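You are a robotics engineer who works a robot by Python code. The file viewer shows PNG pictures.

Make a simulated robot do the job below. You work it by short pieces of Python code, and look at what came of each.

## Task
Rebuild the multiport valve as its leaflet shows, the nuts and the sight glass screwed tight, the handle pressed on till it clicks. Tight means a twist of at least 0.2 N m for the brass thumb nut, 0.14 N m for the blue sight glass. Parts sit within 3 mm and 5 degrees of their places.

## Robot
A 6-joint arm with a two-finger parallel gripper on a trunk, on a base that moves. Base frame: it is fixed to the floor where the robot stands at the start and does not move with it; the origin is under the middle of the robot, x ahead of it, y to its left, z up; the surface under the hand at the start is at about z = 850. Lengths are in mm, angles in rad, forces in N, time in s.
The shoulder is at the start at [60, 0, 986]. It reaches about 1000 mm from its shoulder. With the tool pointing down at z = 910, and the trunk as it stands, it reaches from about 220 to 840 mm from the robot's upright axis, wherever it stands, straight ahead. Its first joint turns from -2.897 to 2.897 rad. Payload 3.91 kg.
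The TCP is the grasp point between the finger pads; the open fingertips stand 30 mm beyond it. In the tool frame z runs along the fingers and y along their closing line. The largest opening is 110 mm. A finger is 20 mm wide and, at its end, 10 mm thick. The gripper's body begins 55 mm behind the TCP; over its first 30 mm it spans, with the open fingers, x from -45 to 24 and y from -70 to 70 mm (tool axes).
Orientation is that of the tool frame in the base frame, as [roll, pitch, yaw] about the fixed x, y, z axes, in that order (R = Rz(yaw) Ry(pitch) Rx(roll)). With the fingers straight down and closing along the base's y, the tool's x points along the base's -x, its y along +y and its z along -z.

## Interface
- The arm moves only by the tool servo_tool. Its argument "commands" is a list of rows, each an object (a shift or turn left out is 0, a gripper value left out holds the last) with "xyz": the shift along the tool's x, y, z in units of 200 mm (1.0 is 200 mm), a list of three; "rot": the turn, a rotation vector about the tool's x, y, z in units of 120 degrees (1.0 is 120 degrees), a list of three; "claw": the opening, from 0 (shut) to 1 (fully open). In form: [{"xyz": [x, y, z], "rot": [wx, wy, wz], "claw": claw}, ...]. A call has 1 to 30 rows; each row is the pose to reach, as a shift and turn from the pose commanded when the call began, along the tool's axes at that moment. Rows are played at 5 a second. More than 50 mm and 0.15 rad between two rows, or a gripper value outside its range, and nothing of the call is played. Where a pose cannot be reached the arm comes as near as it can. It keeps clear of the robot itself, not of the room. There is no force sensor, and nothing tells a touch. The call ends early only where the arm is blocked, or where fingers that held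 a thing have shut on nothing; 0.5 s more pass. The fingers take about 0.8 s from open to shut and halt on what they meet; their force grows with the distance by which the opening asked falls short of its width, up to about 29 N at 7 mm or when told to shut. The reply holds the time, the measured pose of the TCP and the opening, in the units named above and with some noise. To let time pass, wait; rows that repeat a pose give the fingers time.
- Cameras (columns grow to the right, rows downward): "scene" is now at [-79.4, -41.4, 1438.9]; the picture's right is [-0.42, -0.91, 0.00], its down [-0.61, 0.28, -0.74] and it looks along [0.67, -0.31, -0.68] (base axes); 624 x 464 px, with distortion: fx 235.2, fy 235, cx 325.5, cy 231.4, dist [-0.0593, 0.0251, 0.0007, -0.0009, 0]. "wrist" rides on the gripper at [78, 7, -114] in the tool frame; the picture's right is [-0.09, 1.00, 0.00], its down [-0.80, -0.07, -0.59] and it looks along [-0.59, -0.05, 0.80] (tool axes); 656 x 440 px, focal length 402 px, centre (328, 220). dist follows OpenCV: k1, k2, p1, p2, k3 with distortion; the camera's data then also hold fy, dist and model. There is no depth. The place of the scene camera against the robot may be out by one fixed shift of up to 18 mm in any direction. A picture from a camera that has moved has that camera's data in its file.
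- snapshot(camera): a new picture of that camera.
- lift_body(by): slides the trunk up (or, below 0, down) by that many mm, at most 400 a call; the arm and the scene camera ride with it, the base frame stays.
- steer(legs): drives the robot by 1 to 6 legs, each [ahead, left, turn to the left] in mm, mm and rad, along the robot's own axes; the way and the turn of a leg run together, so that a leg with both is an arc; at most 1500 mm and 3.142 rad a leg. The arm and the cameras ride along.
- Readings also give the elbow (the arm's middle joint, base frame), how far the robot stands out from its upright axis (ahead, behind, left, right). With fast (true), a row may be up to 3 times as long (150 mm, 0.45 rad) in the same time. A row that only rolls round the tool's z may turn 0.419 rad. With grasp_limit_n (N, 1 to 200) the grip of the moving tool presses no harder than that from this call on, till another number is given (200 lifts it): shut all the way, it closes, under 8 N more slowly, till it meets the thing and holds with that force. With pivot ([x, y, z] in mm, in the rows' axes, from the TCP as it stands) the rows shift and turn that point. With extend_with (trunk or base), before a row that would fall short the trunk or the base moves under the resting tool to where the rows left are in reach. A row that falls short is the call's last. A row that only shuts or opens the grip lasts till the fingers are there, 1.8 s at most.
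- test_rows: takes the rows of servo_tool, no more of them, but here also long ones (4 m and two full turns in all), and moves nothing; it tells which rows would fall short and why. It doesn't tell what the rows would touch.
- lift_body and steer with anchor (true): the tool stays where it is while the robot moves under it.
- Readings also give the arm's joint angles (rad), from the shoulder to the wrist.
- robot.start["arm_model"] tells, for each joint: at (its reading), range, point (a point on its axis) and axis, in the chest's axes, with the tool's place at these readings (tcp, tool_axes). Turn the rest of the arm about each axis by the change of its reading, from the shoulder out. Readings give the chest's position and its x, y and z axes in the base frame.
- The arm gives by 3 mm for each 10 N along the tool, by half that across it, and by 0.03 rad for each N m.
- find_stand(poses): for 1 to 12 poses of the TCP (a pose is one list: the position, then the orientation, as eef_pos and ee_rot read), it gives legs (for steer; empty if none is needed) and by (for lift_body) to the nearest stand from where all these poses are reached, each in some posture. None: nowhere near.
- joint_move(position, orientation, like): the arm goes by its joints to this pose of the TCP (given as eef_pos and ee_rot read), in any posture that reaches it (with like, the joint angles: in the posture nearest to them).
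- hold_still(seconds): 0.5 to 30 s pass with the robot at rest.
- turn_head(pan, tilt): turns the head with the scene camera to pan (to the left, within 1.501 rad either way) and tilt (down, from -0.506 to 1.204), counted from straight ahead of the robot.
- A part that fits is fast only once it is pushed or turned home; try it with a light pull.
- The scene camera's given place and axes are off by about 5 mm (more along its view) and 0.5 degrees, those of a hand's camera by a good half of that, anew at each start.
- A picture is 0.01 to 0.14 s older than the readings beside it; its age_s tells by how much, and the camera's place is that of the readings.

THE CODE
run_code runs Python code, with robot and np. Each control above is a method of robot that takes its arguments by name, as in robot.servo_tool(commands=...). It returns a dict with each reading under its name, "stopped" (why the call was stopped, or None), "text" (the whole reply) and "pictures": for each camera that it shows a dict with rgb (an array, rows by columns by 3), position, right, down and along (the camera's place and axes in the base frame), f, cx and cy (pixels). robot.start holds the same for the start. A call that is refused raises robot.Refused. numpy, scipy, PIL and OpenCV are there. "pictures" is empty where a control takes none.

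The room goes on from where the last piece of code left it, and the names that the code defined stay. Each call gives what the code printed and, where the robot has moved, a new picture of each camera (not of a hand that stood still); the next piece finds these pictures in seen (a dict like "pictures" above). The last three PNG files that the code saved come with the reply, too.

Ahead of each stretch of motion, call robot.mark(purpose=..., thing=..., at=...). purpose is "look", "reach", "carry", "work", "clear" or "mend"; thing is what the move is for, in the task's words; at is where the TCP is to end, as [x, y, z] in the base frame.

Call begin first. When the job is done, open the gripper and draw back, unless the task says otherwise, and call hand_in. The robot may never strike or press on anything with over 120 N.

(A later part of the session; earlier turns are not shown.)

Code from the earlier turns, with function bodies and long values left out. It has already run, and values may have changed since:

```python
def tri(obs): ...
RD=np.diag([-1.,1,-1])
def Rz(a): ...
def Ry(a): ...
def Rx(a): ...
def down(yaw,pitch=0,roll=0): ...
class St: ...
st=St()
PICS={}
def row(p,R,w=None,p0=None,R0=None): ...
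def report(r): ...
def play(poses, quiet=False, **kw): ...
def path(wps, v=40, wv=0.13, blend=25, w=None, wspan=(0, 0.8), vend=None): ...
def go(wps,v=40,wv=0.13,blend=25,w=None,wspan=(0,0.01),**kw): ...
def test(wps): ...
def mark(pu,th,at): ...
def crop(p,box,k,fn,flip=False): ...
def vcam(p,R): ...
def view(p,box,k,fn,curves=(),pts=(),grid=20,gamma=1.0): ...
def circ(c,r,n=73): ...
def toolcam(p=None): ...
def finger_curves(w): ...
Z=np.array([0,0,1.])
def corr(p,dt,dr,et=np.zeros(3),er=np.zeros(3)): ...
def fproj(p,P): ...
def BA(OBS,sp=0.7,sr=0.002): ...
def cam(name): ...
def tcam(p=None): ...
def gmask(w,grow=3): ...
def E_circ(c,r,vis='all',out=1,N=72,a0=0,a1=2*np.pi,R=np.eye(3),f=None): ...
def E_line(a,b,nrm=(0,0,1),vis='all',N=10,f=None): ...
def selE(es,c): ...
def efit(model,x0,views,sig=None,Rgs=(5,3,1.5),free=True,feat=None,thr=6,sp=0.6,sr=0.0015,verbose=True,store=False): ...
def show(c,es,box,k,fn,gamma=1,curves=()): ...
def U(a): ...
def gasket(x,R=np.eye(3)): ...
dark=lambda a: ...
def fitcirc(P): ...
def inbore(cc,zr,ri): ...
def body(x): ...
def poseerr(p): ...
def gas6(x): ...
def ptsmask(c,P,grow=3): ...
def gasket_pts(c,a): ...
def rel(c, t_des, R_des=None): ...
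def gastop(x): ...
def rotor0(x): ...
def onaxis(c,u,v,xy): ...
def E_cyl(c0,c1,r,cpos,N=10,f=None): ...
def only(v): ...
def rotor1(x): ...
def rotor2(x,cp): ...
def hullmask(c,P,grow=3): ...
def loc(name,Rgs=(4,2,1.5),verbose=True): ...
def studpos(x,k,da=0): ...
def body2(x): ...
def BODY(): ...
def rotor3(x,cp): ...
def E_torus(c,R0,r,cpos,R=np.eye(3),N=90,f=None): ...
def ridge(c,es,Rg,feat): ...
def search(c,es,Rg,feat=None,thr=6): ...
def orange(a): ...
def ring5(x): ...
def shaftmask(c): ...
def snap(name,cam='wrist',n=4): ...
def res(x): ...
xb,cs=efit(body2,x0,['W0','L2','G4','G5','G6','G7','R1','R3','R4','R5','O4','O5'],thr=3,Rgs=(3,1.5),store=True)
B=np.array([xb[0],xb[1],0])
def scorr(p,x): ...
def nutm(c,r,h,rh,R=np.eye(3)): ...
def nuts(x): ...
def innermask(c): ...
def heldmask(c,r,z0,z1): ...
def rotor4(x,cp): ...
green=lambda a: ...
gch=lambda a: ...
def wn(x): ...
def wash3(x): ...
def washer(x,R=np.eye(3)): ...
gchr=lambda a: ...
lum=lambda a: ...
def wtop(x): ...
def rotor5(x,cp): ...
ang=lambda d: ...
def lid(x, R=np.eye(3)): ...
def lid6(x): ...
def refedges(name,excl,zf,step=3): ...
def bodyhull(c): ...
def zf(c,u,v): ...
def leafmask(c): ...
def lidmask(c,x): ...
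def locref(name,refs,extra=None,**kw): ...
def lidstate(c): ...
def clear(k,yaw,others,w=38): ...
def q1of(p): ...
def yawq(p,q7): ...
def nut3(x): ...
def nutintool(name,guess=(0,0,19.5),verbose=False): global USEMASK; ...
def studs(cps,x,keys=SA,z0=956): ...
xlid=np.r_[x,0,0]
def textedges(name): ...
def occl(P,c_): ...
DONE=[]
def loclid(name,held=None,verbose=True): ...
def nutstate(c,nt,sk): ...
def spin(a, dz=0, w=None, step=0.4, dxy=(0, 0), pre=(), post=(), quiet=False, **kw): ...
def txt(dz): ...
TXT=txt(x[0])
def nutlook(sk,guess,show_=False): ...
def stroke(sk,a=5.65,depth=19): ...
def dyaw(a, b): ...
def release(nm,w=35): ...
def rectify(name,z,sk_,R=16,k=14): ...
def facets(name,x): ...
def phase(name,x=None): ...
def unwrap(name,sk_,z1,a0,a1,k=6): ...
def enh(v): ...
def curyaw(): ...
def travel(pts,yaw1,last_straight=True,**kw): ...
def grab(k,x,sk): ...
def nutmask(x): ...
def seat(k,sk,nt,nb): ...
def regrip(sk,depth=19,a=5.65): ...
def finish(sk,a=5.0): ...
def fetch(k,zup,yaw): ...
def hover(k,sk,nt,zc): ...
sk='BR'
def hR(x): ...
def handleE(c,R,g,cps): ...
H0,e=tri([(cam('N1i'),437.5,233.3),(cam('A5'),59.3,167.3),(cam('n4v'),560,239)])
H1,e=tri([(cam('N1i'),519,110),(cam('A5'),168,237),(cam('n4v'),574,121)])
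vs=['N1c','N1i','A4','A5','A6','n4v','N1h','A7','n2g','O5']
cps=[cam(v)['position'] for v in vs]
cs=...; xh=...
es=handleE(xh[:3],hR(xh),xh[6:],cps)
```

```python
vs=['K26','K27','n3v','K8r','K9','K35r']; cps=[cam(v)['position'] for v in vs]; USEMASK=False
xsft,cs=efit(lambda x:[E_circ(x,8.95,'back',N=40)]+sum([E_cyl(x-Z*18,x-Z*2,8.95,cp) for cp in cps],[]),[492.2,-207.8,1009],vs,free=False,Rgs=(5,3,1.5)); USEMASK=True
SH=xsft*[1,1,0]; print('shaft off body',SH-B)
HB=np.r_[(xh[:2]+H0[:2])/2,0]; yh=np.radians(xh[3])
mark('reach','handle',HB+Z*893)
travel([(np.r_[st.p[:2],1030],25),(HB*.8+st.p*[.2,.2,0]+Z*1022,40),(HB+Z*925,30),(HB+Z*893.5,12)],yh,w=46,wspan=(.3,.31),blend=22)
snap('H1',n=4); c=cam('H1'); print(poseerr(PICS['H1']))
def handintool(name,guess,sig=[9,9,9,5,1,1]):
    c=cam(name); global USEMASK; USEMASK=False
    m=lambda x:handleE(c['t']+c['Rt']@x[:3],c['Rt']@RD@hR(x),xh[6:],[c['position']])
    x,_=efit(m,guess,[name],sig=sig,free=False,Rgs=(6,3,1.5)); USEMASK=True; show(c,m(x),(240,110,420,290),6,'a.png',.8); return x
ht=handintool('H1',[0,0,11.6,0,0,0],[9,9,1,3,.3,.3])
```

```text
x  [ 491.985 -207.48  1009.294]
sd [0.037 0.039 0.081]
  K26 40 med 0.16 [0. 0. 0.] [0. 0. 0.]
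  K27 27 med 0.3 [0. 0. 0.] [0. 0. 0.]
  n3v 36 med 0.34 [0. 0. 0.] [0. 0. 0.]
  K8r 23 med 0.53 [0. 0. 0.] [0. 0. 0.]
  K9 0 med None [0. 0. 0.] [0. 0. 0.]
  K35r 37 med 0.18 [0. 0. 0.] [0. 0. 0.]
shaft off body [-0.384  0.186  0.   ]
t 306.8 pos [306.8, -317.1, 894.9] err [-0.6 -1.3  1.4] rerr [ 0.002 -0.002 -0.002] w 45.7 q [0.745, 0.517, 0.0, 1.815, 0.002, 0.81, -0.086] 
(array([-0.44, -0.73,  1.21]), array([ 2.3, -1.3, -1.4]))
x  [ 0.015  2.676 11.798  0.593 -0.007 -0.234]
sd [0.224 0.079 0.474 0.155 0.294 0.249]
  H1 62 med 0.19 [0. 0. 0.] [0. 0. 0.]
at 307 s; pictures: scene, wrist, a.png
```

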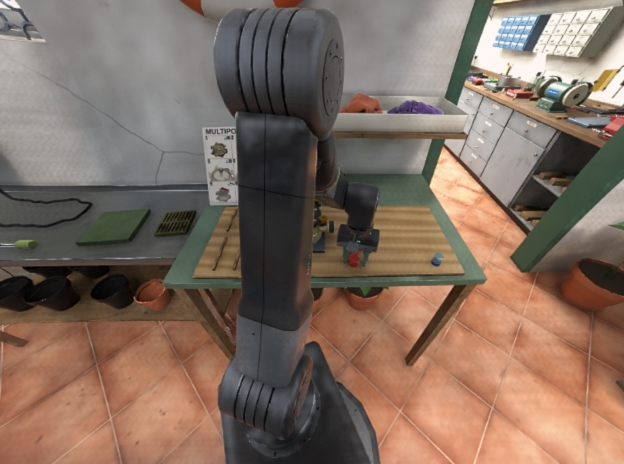

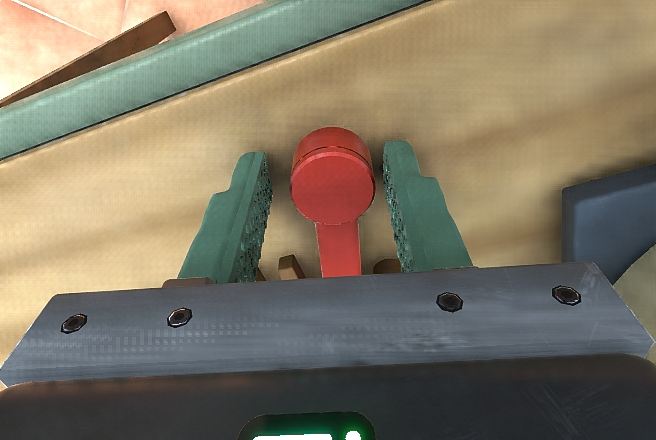

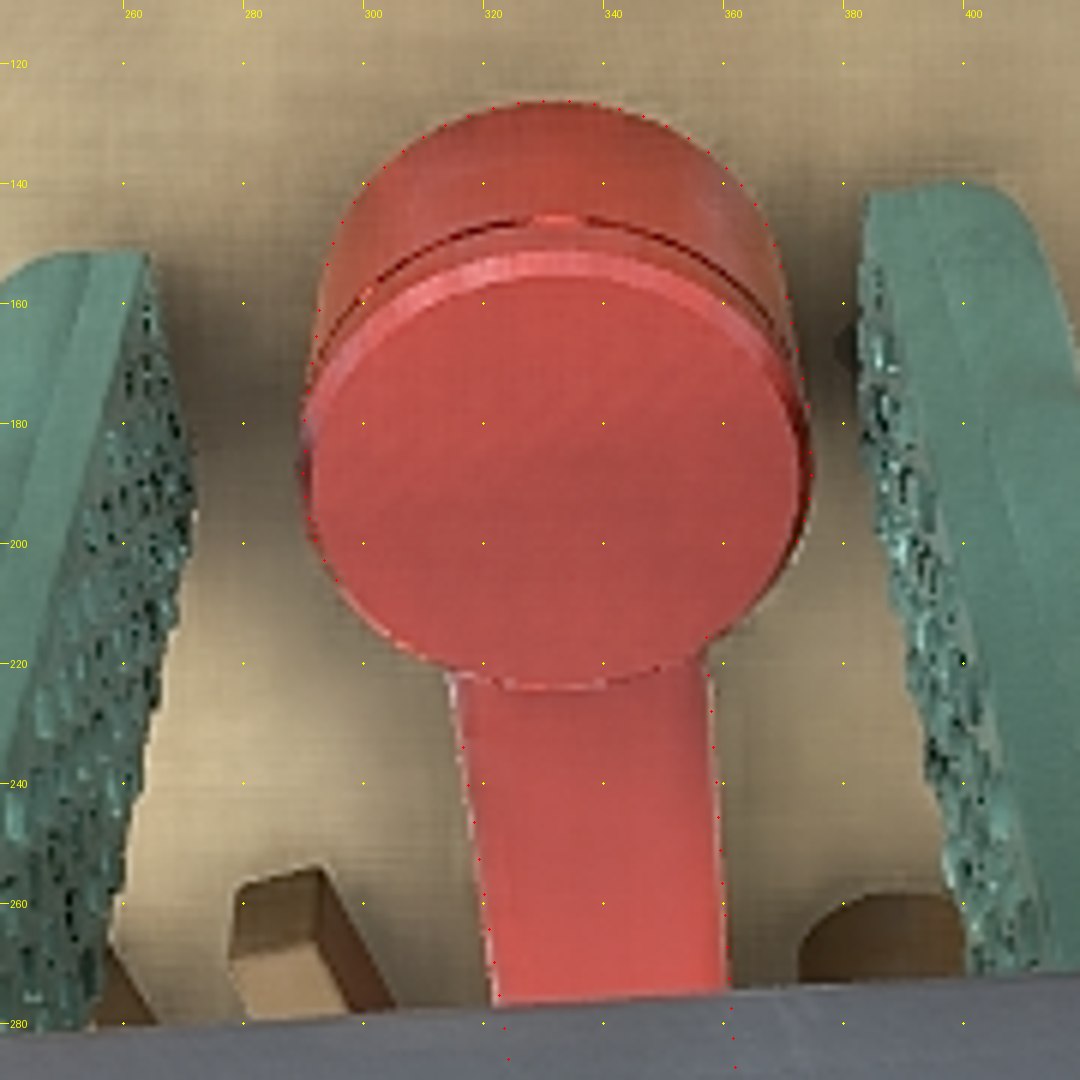

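```python
p1=st.p+st.R@np.array([0,2.2,.5])
play([(p1,st.R,0),(p1,st.R,0)])
snap('H2',n=4); ht=handintool('H2',[0,0,11.6,0,0,0],[9,9,1,3,.3,.3])
yT=np.radians(xb[2]-90-ht[3]); RT=down(yT); tg=SH+Z*1037-RT@ht[:3]
mark('carry','handle',tg-Z*22)
travel([(st.p+Z*30,15)],yh,last_straight=False,quiet=True) if False else None
go([(st.p+Z*45,st.R,18),(st.p*[.5,.5,0]+SH*.5+Z*1066,down(yh+(yT-yh)*.7),40),(tg*[1,1,0]+Z*1066,RT,35),(tg,RT,10)],blend=22)
snap('H3',n=4); ht=handintool('H3',ht,[9,9,1,3,1,.3])
def handmask(ht): 
    M=RD@hR(ht); return hullmask(tcam(),np.vstack([circ(ht[:3],16),circ(ht[:3]+[0,0,22],16)]))|hullmask(tcam(),np.array([ht[:3]+M@[a,b,z] for a in(10,100) for b in(-9,9) for z in(-5,-22)]))
def handstate(name,ht):
    c=loclid(name,handmask(ht)); M=c['Rt']@RD@hR(ht); top=c['t']+c['Rt']@ht[:3]; hb=top-M[:,2]*22
    print('hub bottom z %.2f'%hb[2],'off shaft',(hb-SH)[:2].round(2),'lever angle %.2f'%(ang(M[:,0])-xb[2]+90),'tilt',np.degrees(M[:2,2]).round(2),'cmd err',(c['t']-st.p).round(2)); return c,hb
c,hb=handstate('H3',ht)
show(c,lid6(xlid)+TXT,(0,0,656,290),2.2,'b.png',.8,curves=[circ(SH+Z*1009.3,9),circ(SH+Z*986.3,9)])
```

```text
t 307.8 pos [308.5, -315.0, 894.0] err [-0.3 -0.9  1. ] rerr [0.002 0.001 0.003] w 31.1 q [0.738, 0.517, 0.0, 1.815, 0.003, 0.812, -0.08] 
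x  [ 0.231 -0.032 11.474  0.253 -0.012  0.007]
sd [0.36  0.138 0.842 0.193 0.297 0.294]
  H2 38 med 0.15 [0. 0. 0.] [0. 0. 0.]
t 311.9 pos [492.2, -208.2, 1048.7] err [ 0.3 -0.5  0.2] rerr [0.005 0.003 0.   ] w 31.1 q [0.312, 0.443, 0.0, 1.389, 0.003, 1.311, 1.676] 
x  [ 0.357 -0.005 11.258  0.191  0.102 -0.004]
sd [0.373 0.138 0.768 0.171 0.864 0.291]
  H3 38 med 0.14 [0. 0. 0.] [0. 0. 0.]
H3 edges 248 med 0.13 corr [ 0.49 -0.06 -0.84] [-0.5  1.2  1.5]
hub bottom z 1014.59 off shaft [-0.11 -0.32] lever angle 0.02 tilt [ 0.2  -0.26] cmd err [-0.06 -0.55 -0.63]
at 312 s; pictures: scene, wrist, a.png, b.png
```

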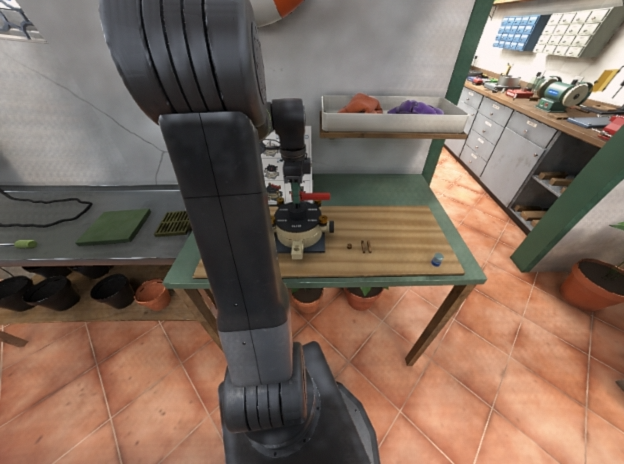

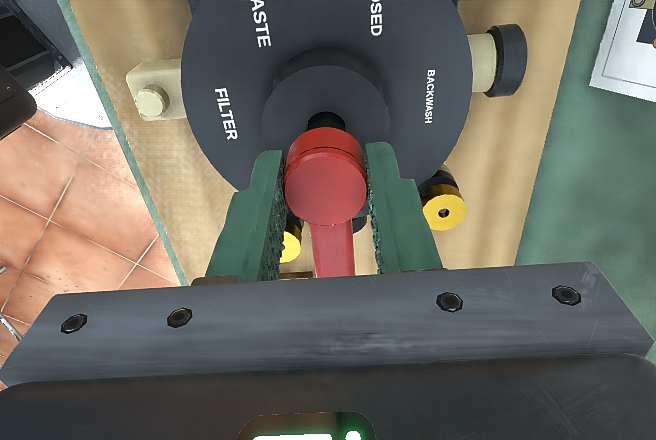

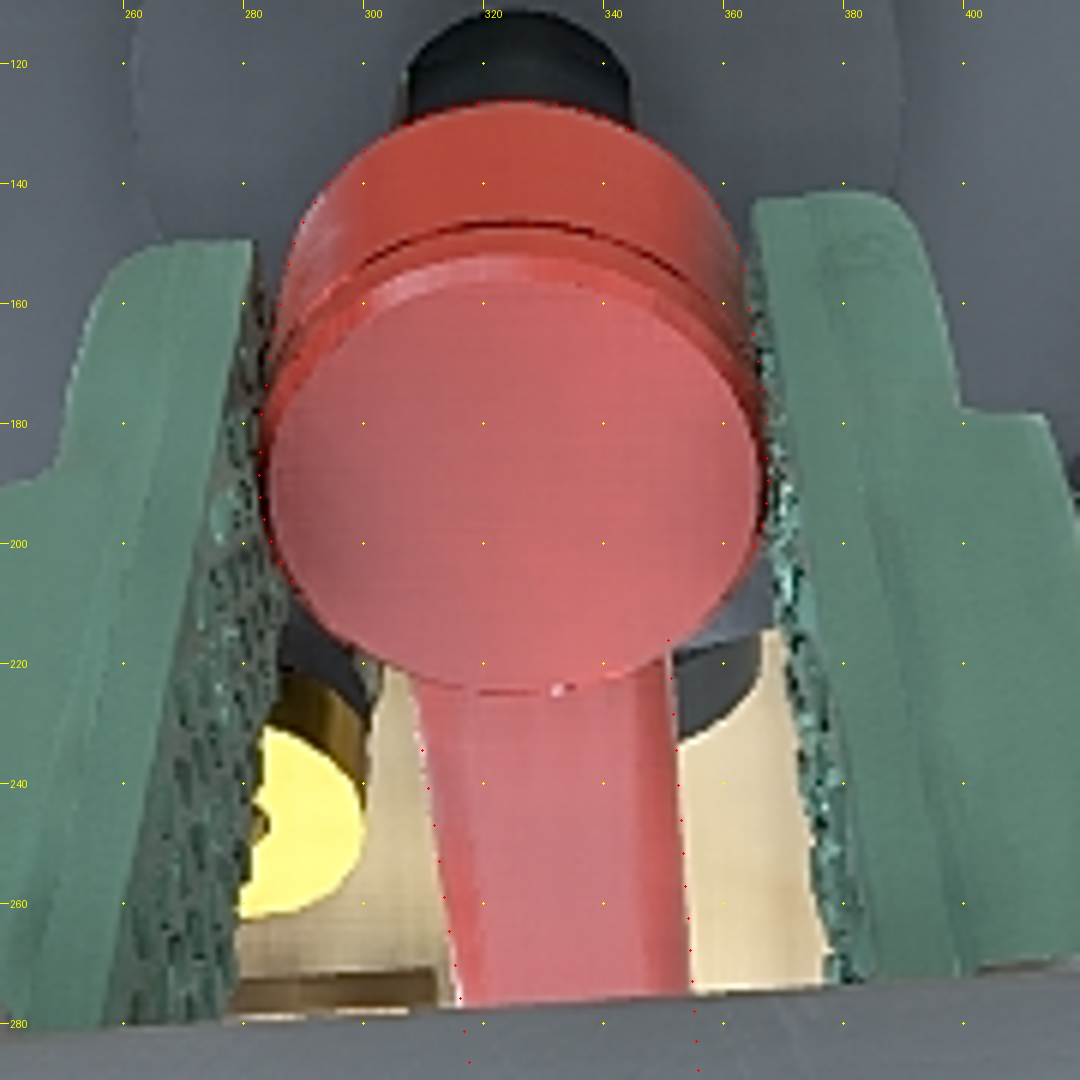

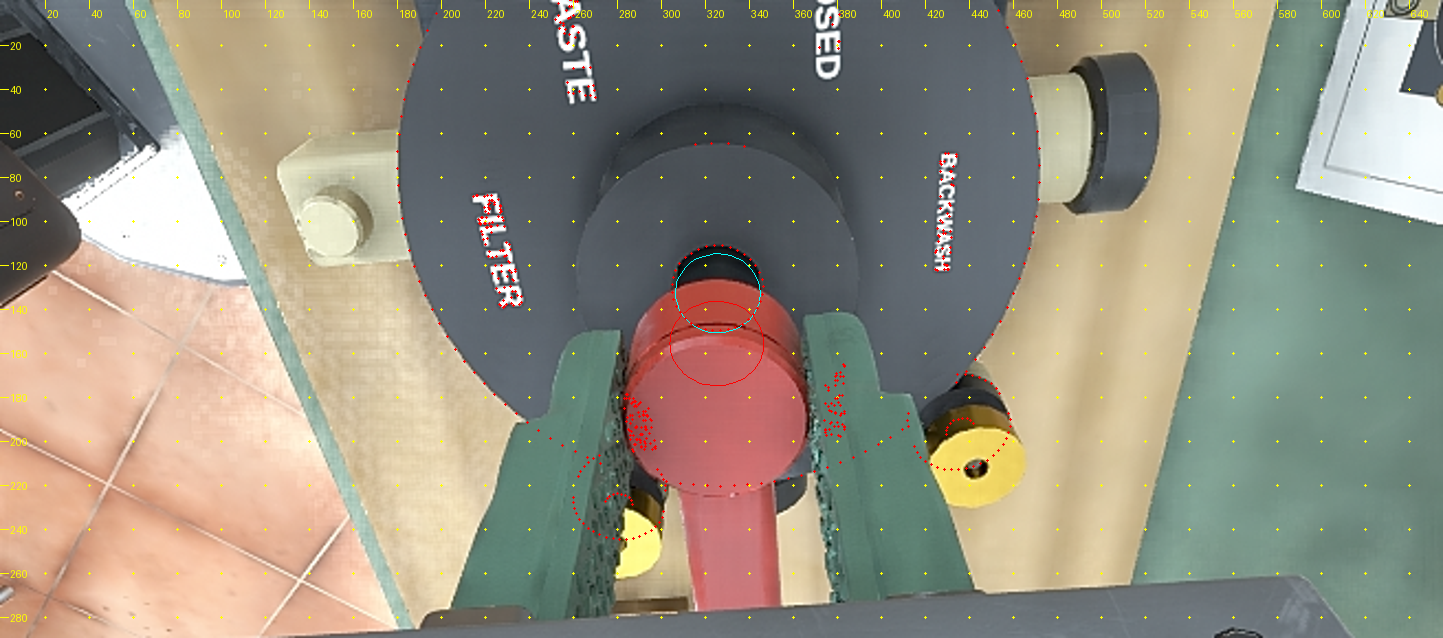

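```python
go([(st.p+[.1,.2,-12.5],None,3.5)])
snap('H4',n=4); h2=handintool('H4',ht,[9,9,3,3,2,.3]); c,hb=handstate('H4',ht)
```

```text
t 313.5 pos [491.1, -207.6, 1035.0] err [-0.9 -0.1 -1. ] rerr [0.003 0.004 0.   ] w 31.1 q [0.311, 0.456, 0.0, 1.412, 0.002, 1.276, 1.676] 
x  [ 0.263  0.022 11.177  0.219  0.538 -0.031]
sd [0.478 0.15  1.134 0.181 1.312 0.296]
  H4 38 med 0.14 [0. 0. 0.] [0. 0. 0.]
H4 edges 264 med 0.13 corr [ 0.34  0.03 -0.1 ] [-0.7  1.6  0.6]
hub bottom z 1001.86 off shaft [-0.2   0.39] lever angle 0.06 tilt [ 0.23 -0.24] cmd err [-0.23 -0.04 -0.86]
at 314 s; pictures: scene, wrist, a.png
```

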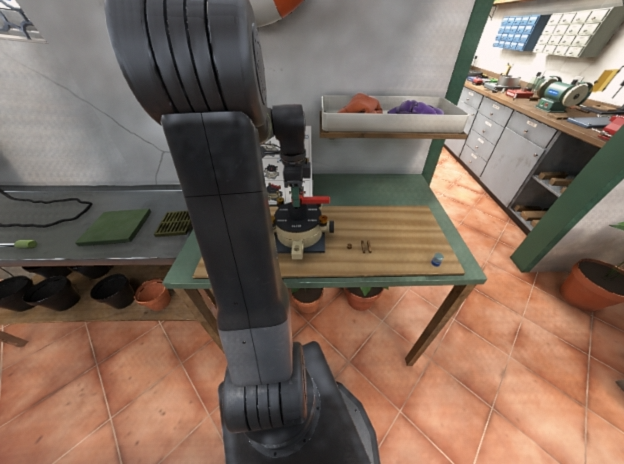

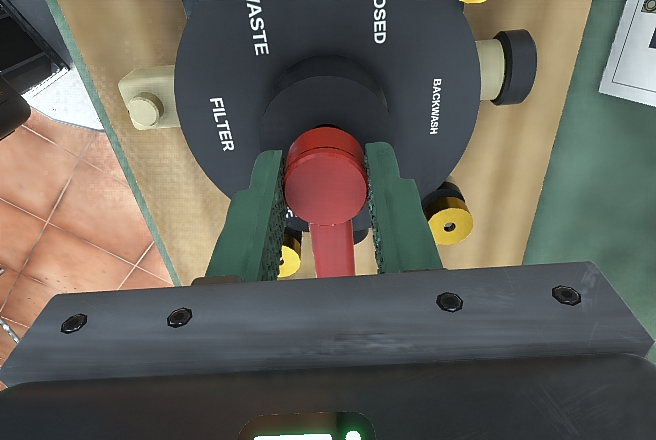

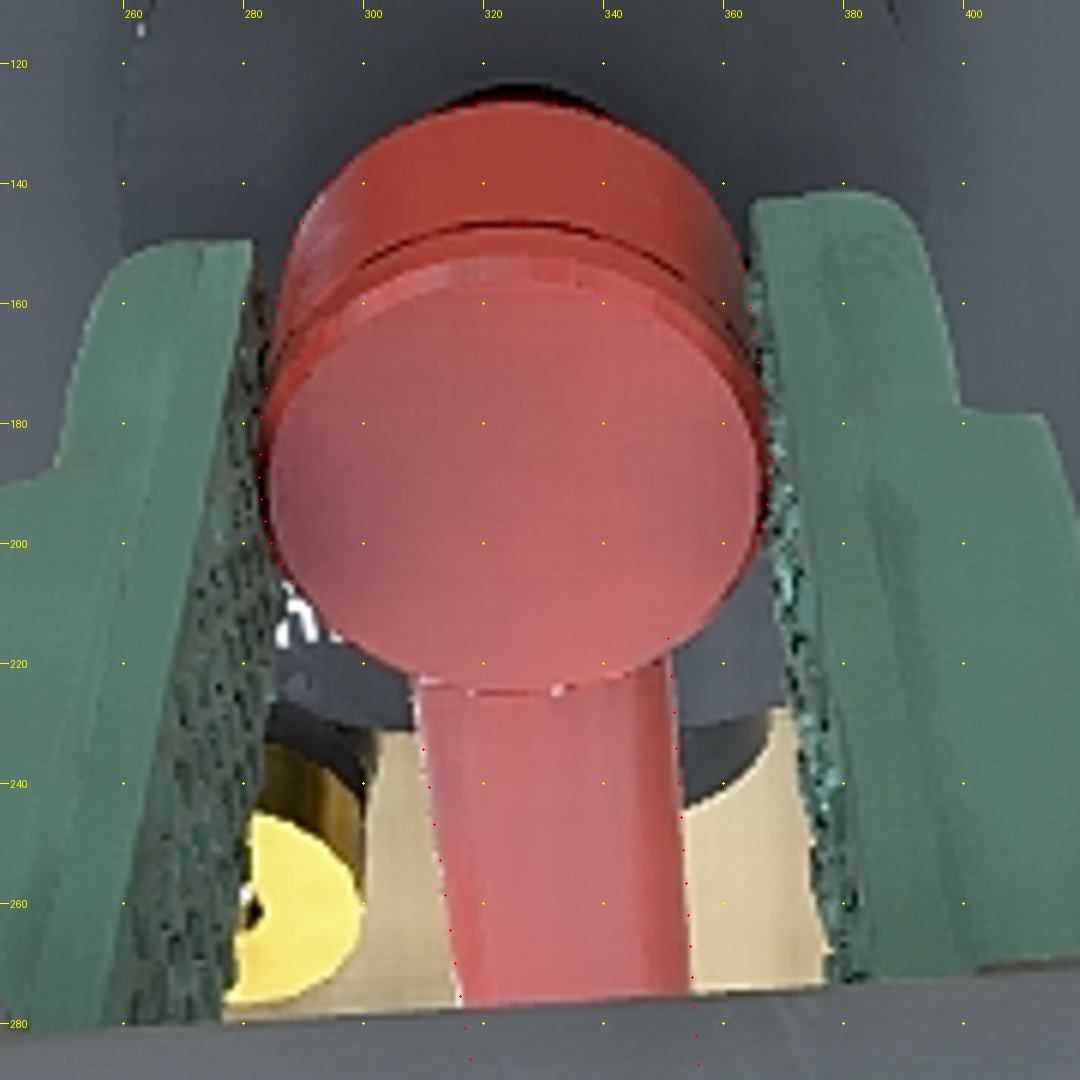

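```python
mark('work','handle',st.p-Z*7)
go([(st.p+[.1,-.2,-15.5],None,3)])
snap('H5',n=4); h2=handintool('H5',ht,[1,1,5,3,1,.3]); c,hb=handstate('H5',h2)
```

```text
t 315.1 pos [493.1, -206.3, 1027.4] err [1.  1.4 6.9] rerr [-0.    -0.001 -0.001] w 31.1 q [0.312, 0.464, 0.0, 1.424, 0.0, 1.25, 1.676] 
x  [ 0.384  0.024 10.994  0.333  0.347 -0.032]
sd [0.435 0.146 1.07  0.184 0.866 0.292]
  H5 38 med 0.14 [0. 0. 0.] [0. 0. 0.]
H5 edges 272 med 0.13 corr [-0.39 -0.79  0.17] [-1.2  2.3  1.7]
hub bottom z 994.59 off shaft [ 0.11 -0.04] lever angle 0.18 tilt [-0.06 -0.26] cmd err [-0.22 -0.24  7.11]
at 315 s; pictures: scene, wrist, a.png
```

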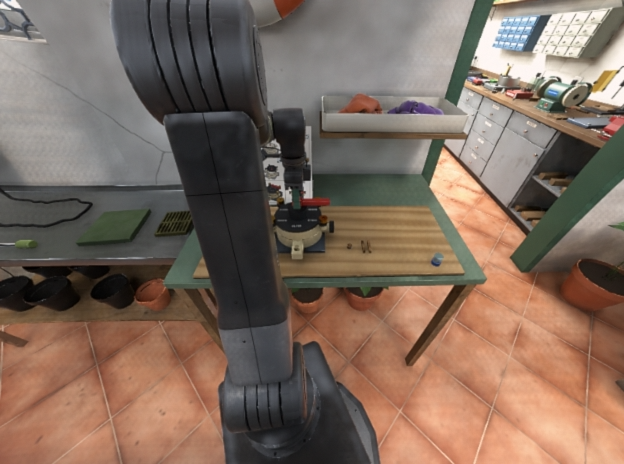

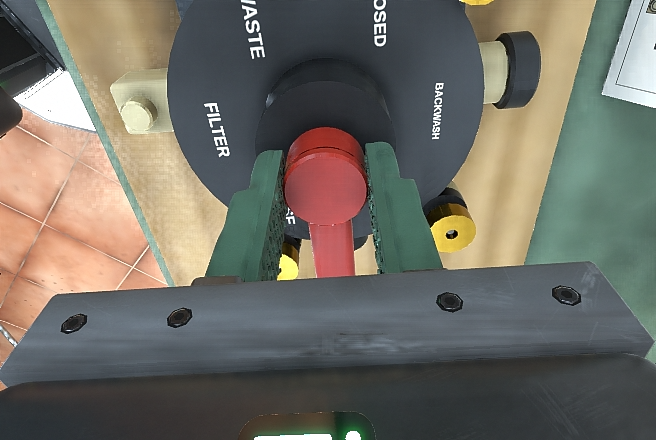

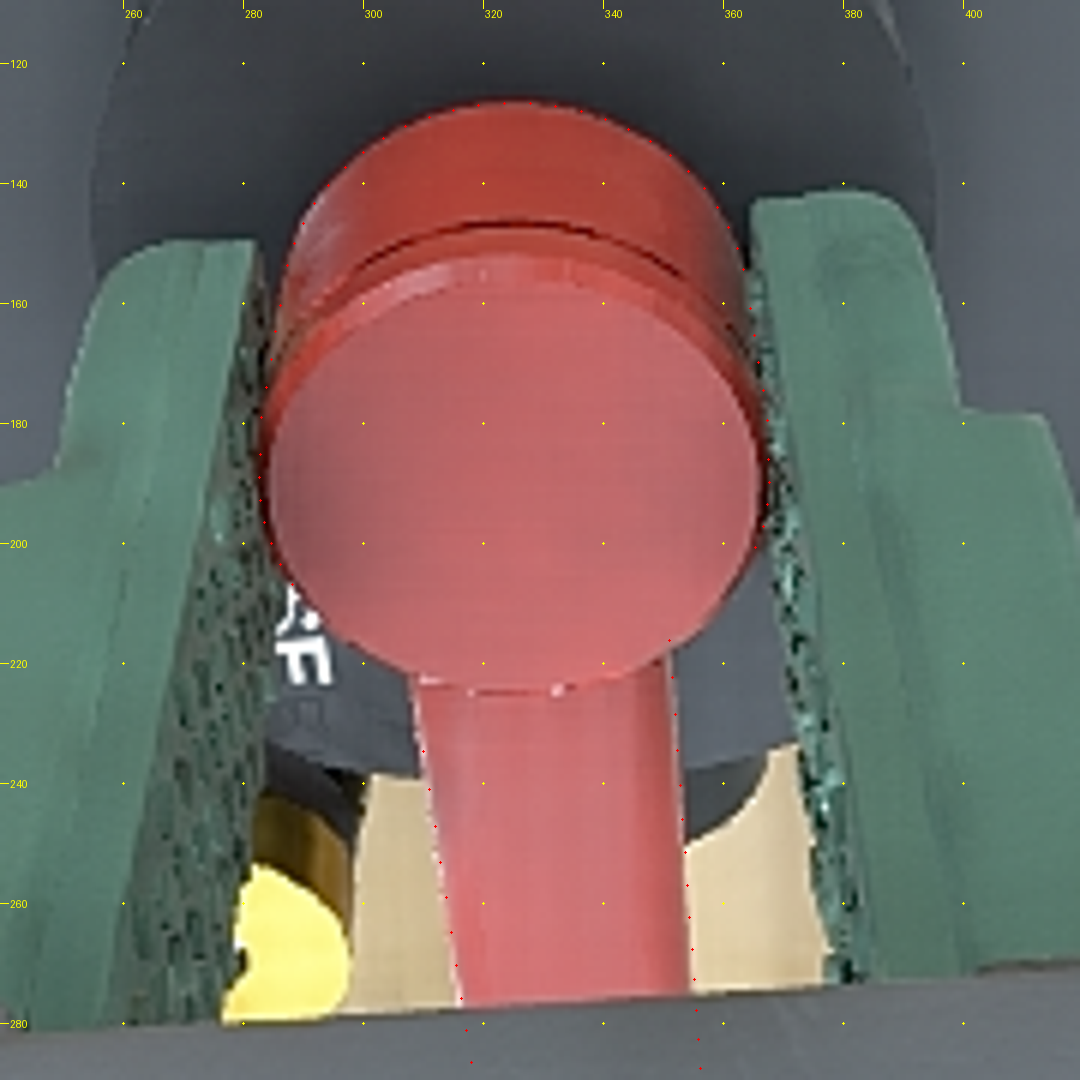

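```python
z_seat=c['t'][2]
go([(np.r_[st.p[:2],z_seat+7],None,4)])
snap('H6',n=4); h2=handintool('H6',ht,[1,1,5,3,1,.3]); c,hb=handstate('H6',h2); print('rise',c['t'][2]-z_seat)
```

```text
t 316.5 pos [489.1, -207.8, 1035.1] err [-3.  -0.1  0.5] rerr [0.005 0.001 0.   ] w 31.1 q [0.314, 0.454, 0.0, 1.415, 0.005, 1.274, 1.672] 
x  [ 0.05   0.011 11.804  0.302  0.398 -0.067]
sd [0.424 0.146 1.061 0.179 0.87  0.292]
  H6 38 med 0.12 [0. 0. 0.] [0. 0. 0.]
H6 edges 255 med 0.12 corr [ 1.03 -0.72 -0.01] [-1.1  1.2  1.3]
hub bottom z 1000.92 off shaft [-1.16 -0.51] lever angle 0.14 tilt [ 0.01 -0.61] cmd err [-1.3  -0.61  0.14]
rise 7.140403307314273
at 317 s; pictures: scene, wrist, a.png
```

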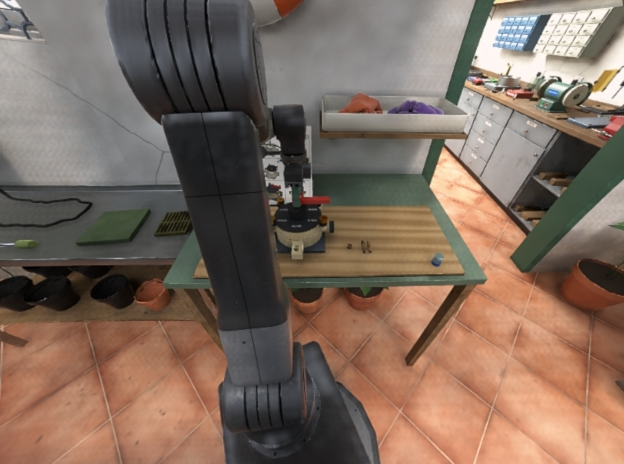

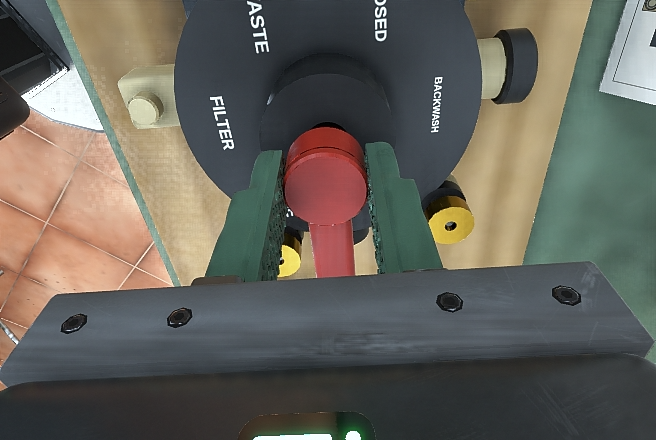

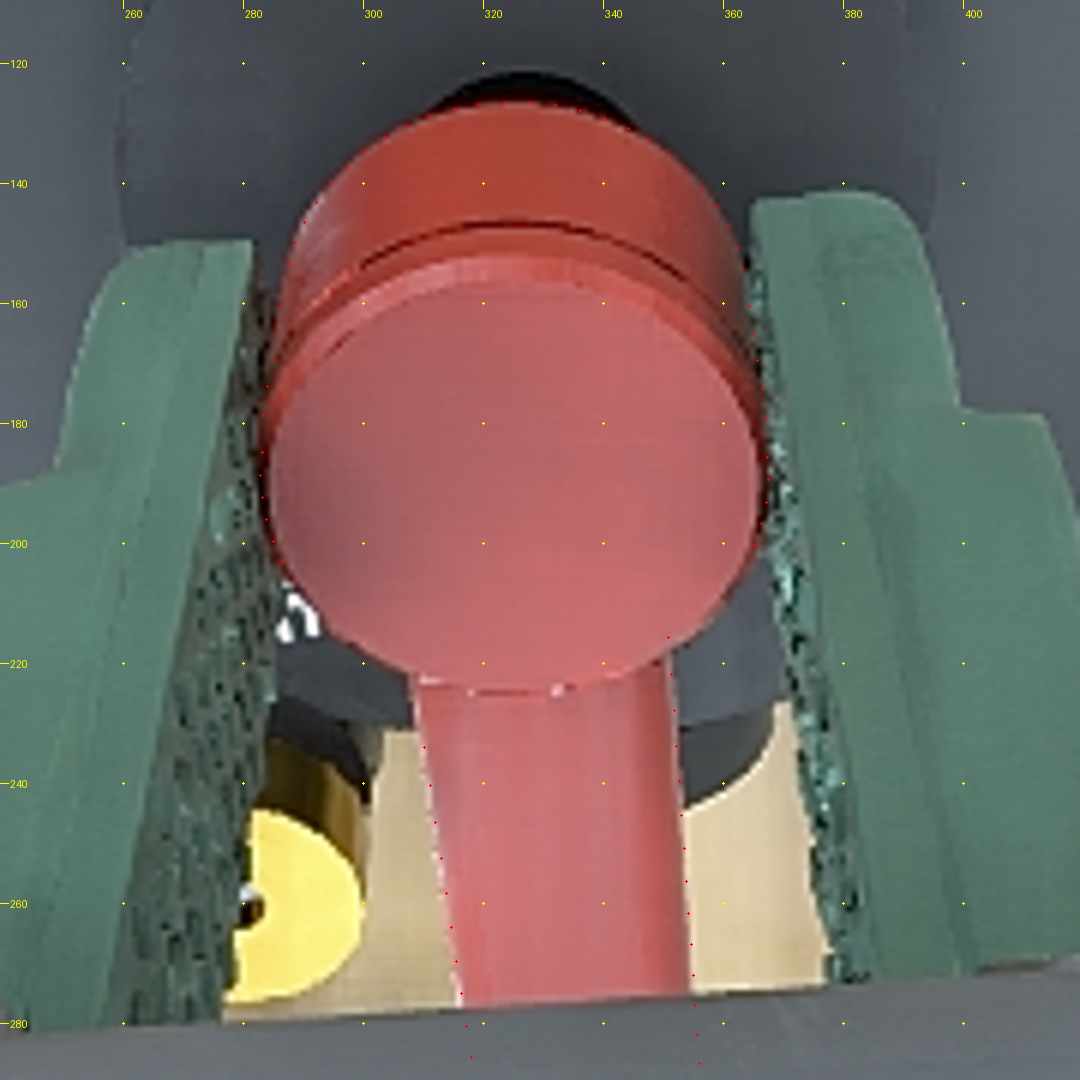

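```python
go([(st.p+[.8,.3,4],None,3)])
snap('H7',n=4); h2=handintool('H7',ht,[1,1,5,3,1,.3]); c,hb=handstate('H7',h2); print('rise',c['t'][2]-z_seat)
view(c,(270,85,380,150),10,'a.png',gamma=.45)
```

```text
t 317.3 pos [492.2, -208.5, 1039.0] err [-0.7 -1.1  0.4] rerr [0.005 0.004 0.   ] w 31.1 q [0.312, 0.454, 0.0, 1.405, 0.002, 1.288, 1.676] 
x  [ 0.504  0.023 10.854  0.138  0.15  -0.014]
sd [0.423 0.146 1.045 0.173 0.866 0.291]
  H7 38 med 0.12 [0. 0. 0.] [0. 0. 0.]
H7 edges 259 med 0.16 corr [-0.02  0.14 -0.02] [-0.9  2.1  1.5]
hub bottom z 1005.92 off shaft [0.21 0.18] lever angle -0.00 tilt [ 0.27 -0.37] cmd err [-0.79 -0.53  0.19]
rise 11.191857902009588
at 317 s; pictures: scene, wrist, a.png
```

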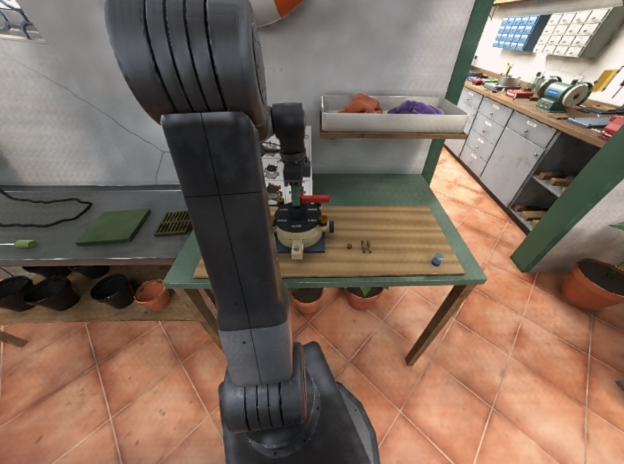

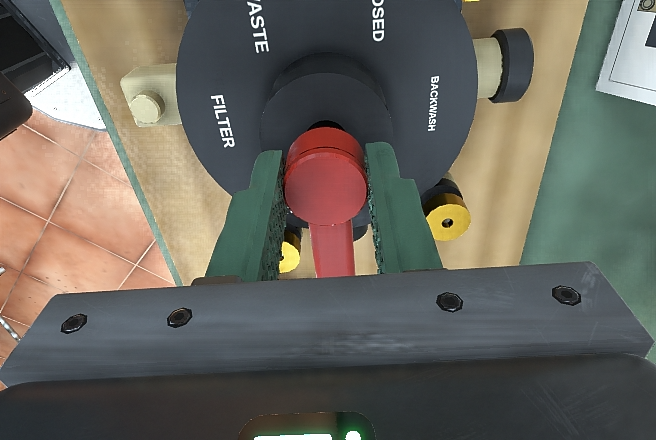

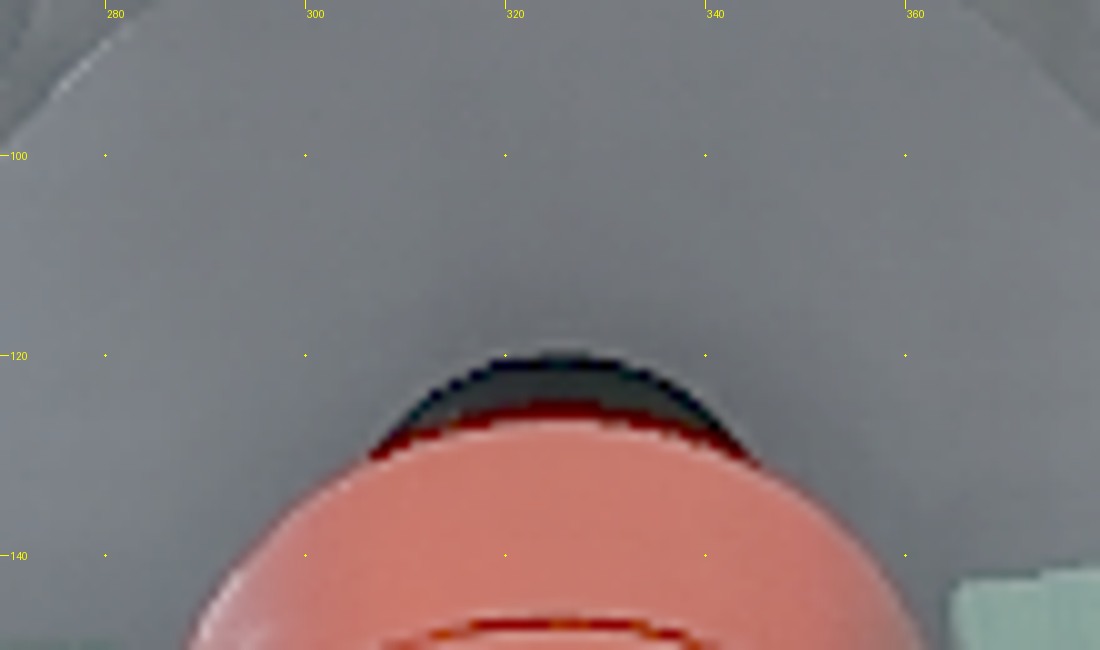

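```python
mark('mend','handle',np.r_[st.p[:2],z_seat])
go([(st.p+Z*9,None,5)])
snap('H8',n=3); c,hb=handstate('H8',ht)
mark('work','handle',np.r_[st.p[:2],z_seat])
d=(SH-hb)*[.6,.6,0]
go([(st.p+d-Z*2,None,3),(np.r_[(st.p+d)[:2],z_seat+1],None,4)],blend=1)
HC=[0]
def hlook():
    HC[0]+=1; nm=f'HP{HC[0]}'; snap(nm,n=3); c=loclid(nm,handmask(ht),False)
    # the hub's slip in the grip, from its rim in the picture
    global USEMASK; USEMASK=False
    x,_=efit(lambda x:handleE(c['t']+c['Rt']@[ht[0],ht[1],x[0]],c['Rt']@RD@hR([0,0,0,x[1],ht[4],0]),xh[6:],[c['position']]),[hlook.z,ht[3]],[nm],sig=[9,3],free=False,Rgs=(6,3,1.5),verbose=False); USEMASK=True
    hlook.z=x[0]; print(nm,'cmd-seat %.1f'%(st.p[2]-z_seat),'tcp-seat %.2f'%(c['t'][2]-z_seat),'hub top in tool %.2f'%x[0],'hub top z %.2f'%(c['t'][2]-x[0]),'force %.0f'%((c['t'][2]-st.p[2])/.3),'lat',(c['t']+c['Rt']@ht[:3]-SH)[:2].round(2)); return c
hlook.z=ht[2]
c=hlook()
for dz in(3,3):
    go([(st.p-Z*dz,None,3)],quiet=True); c=hlook()
```

```text
t 318.6 pos [491.4, -206.6, 1048.4] err [-1.5  0.8  0.8] rerr [0.004 0.002 0.   ] w 31.1 q [0.309, 0.443, 0.0, 1.393, 0.003, 1.307, 1.677] 
H8 edges 257 med 0.12 corr [ 0.23 -0.18 -0.64] [-0.9  1.3  1.4]
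hub bottom z 1013.94 off shaft [0.1  1.08] lever angle 0.04 tilt [ 0.19 -0.31] cmd err [-0.86  0.51 -0.39]
t 320.3 pos [491.2, -207.1, 1028.9] err [-1.7  1.   0.3] rerr [0.004 0.002 0.   ] w 31.1 q [0.312, 0.463, 0.0, 1.422, 0.003, 1.26, 1.676] 
HP1 cmd-seat 1.0 tcp-seat 1.34 hub top in tool 11.21 hub top z 1017.72 force 1 lat [0.09 0.02]
HP2 cmd-seat -2.0 tcp-seat 0.01 hub top in tool 11.21 hub top z 1016.38 force 7 lat [-0.33  0.36]
HP3 cmd-seat -5.0 tcp-seat -0.01 hub top in tool 11.20 hub top z 1016.37 force 17 lat [-0.3   0.36]
at 322 s; pictures: scene, wrist
```

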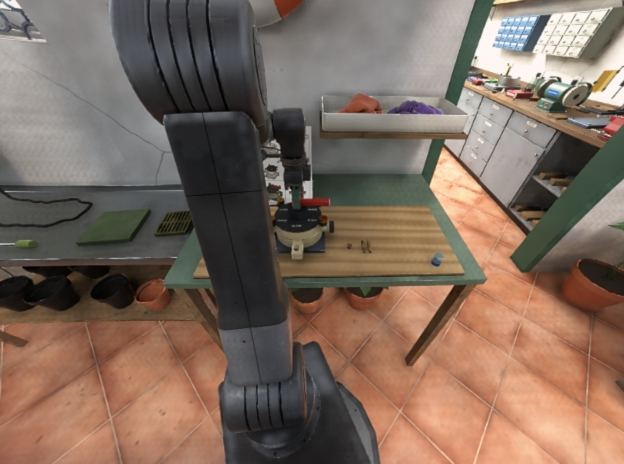

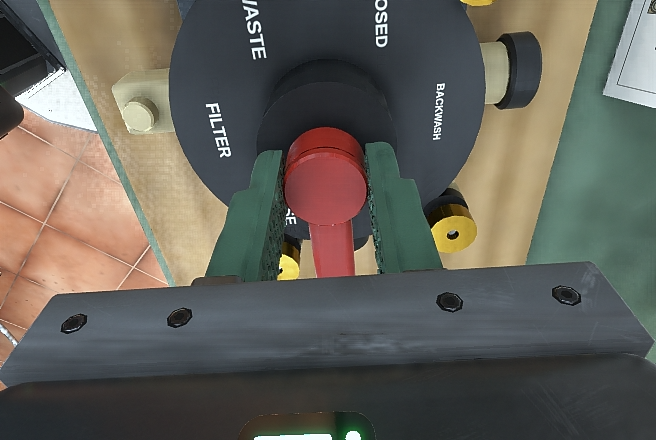

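```python
for dz in(5,3.5):
    go([(st.p-Z*dz,None,3)],quiet=True); c=hlook()
    if c['t'][2]-hlook.z<1015.8: break
```

```text
HP4 cmd-seat -10.0 tcp-seat -0.03 hub top in tool 11.20 hub top z 1016.36 force 33 lat [-0.3   0.35]
HP5 cmd-seat -13.5 tcp-seat -2.20 hub top in tool 9.08 hub top z 1016.30 force 38 lat [-0.26  0.26]
at 323 s; pictures: scene, wrist
```

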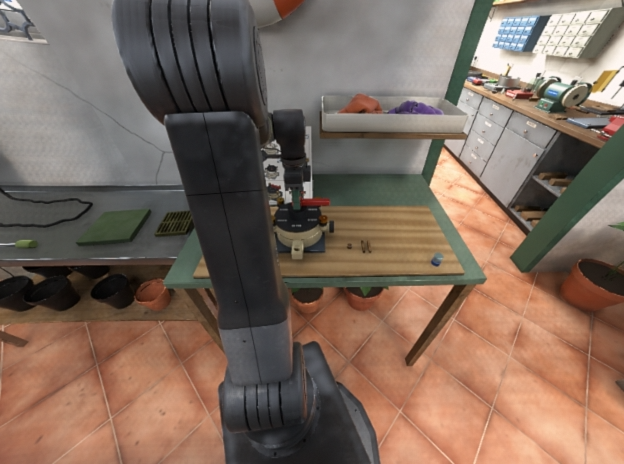

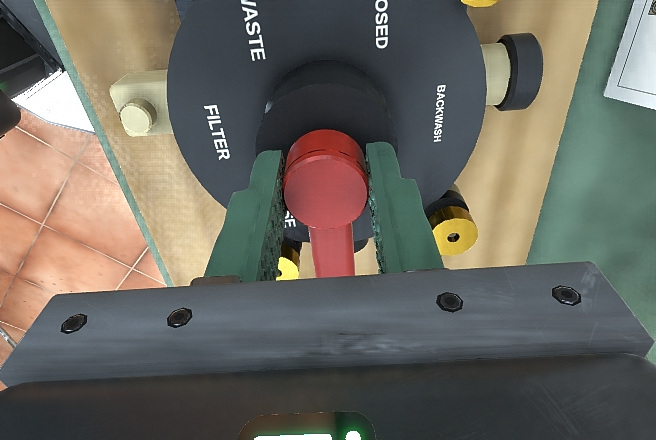

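```python
z_seat=c['t'][2]; top0=c['t'][2]-hlook.z
go([(np.r_[st.p[:2],z_seat+1.3],None,3)],quiet=True); c=hlook()
```

```text
HP6 cmd-seat 1.3 tcp-seat 0.40 hub top in tool 8.96 hub top z 1016.83 force -3 lat [ 1.3  -0.15]
at 325 s; pictures: scene, wrist
```

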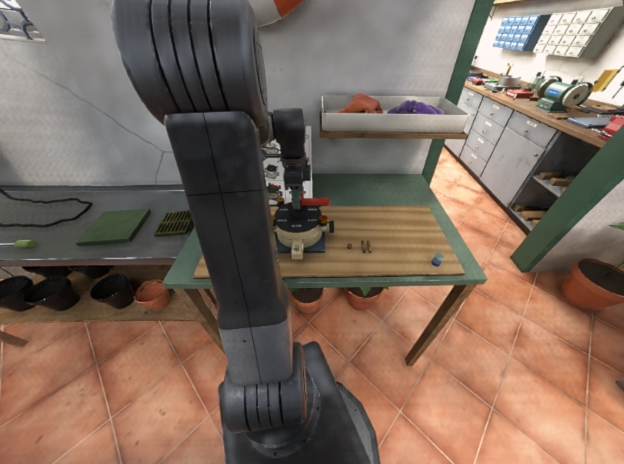

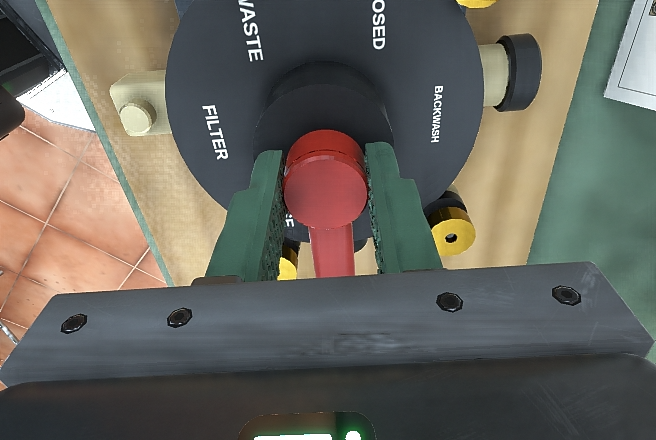

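```python
go([(st.p+[-.5,0,1.2],None,3)],quiet=True); c=hlook()
for i in range(3):
    if c['t'][2]-st.p[2]<-1.5: break
    go([(st.p+Z*1.1,None,3)],quiet=True); c=hlook()
```

```text
HP7 cmd-seat 2.5 tcp-seat 1.78 hub top in tool 8.97 hub top z 1018.20 force -2 lat [ 0.77 -0.44]
HP8 cmd-seat 3.6 tcp-seat 1.85 hub top in tool 8.96 hub top z 1018.27 force -6 lat [ 0.73 -0.47]
at 326 s; pictures: scene, wrist
```

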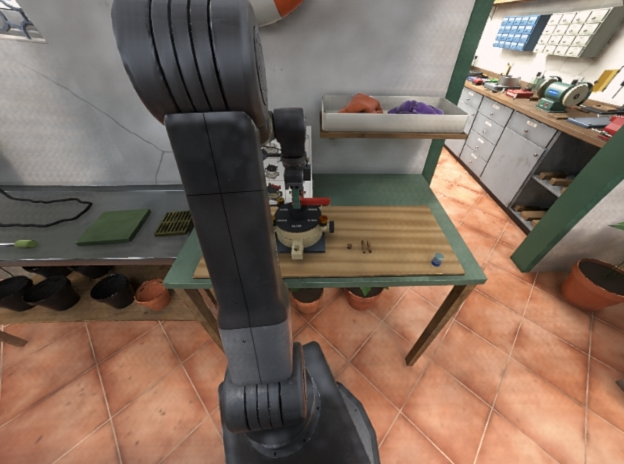

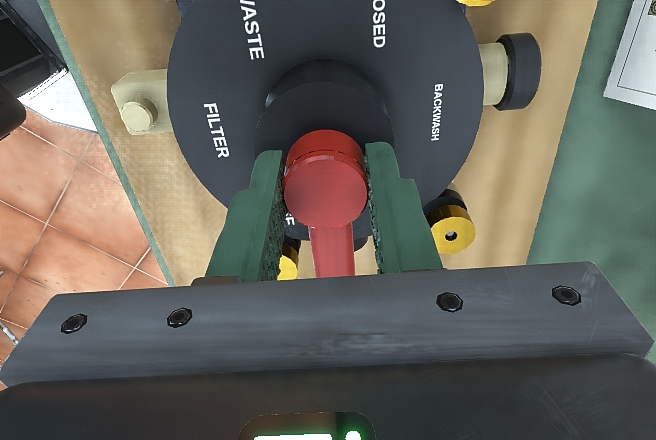

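```python
import inspect
print(st.p, st.w, z_seat, curyaw())
print({k:v for k,v in st.last.items() if k not in('pictures','text')})
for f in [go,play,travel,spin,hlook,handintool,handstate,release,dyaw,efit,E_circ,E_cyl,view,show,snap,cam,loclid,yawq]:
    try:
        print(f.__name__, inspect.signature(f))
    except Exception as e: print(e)
print(list(PICS.keys()))
```

```text
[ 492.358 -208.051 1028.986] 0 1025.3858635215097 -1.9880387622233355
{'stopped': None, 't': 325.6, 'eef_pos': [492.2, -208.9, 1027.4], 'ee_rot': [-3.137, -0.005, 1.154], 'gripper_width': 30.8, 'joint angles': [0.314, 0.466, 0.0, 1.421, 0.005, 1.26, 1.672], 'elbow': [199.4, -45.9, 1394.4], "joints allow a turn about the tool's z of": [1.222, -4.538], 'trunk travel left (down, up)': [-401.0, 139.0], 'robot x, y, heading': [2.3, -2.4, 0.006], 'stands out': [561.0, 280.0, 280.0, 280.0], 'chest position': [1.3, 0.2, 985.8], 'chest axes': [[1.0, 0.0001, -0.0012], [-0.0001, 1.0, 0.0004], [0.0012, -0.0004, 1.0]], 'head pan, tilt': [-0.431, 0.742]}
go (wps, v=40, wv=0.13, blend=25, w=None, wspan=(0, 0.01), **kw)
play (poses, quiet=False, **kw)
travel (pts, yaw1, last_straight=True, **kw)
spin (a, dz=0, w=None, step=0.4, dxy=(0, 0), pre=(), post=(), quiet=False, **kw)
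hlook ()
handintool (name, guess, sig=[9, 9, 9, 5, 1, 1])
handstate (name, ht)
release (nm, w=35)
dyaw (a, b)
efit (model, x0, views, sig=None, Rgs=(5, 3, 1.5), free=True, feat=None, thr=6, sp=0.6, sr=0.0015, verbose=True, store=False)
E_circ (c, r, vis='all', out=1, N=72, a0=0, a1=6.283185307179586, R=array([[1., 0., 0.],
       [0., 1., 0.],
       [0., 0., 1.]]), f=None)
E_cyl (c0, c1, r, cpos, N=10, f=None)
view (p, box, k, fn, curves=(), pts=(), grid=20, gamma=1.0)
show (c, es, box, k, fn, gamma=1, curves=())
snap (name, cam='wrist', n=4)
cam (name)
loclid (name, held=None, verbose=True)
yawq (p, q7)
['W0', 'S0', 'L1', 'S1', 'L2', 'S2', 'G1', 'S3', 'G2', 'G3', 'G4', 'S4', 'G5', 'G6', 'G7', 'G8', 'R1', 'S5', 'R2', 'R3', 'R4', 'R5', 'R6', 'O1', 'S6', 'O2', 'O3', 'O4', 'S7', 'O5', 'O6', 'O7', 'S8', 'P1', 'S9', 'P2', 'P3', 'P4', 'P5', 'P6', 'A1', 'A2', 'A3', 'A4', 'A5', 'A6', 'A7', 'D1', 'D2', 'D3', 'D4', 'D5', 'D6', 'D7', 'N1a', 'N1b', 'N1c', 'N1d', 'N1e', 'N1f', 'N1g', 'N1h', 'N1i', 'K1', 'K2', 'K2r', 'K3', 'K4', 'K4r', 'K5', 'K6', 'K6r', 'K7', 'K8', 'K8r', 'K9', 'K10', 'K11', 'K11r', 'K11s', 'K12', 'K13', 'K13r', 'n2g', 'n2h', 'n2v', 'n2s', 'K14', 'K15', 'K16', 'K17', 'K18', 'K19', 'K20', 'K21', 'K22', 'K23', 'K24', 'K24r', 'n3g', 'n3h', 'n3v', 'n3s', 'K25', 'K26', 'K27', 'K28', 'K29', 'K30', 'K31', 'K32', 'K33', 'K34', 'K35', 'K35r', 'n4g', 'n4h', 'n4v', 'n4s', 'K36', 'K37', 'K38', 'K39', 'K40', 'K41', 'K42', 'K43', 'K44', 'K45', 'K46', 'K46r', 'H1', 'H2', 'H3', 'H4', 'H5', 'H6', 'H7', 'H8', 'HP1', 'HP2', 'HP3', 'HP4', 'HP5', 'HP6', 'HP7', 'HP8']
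at 326 s; pictures: none, as the robot has not moved
```

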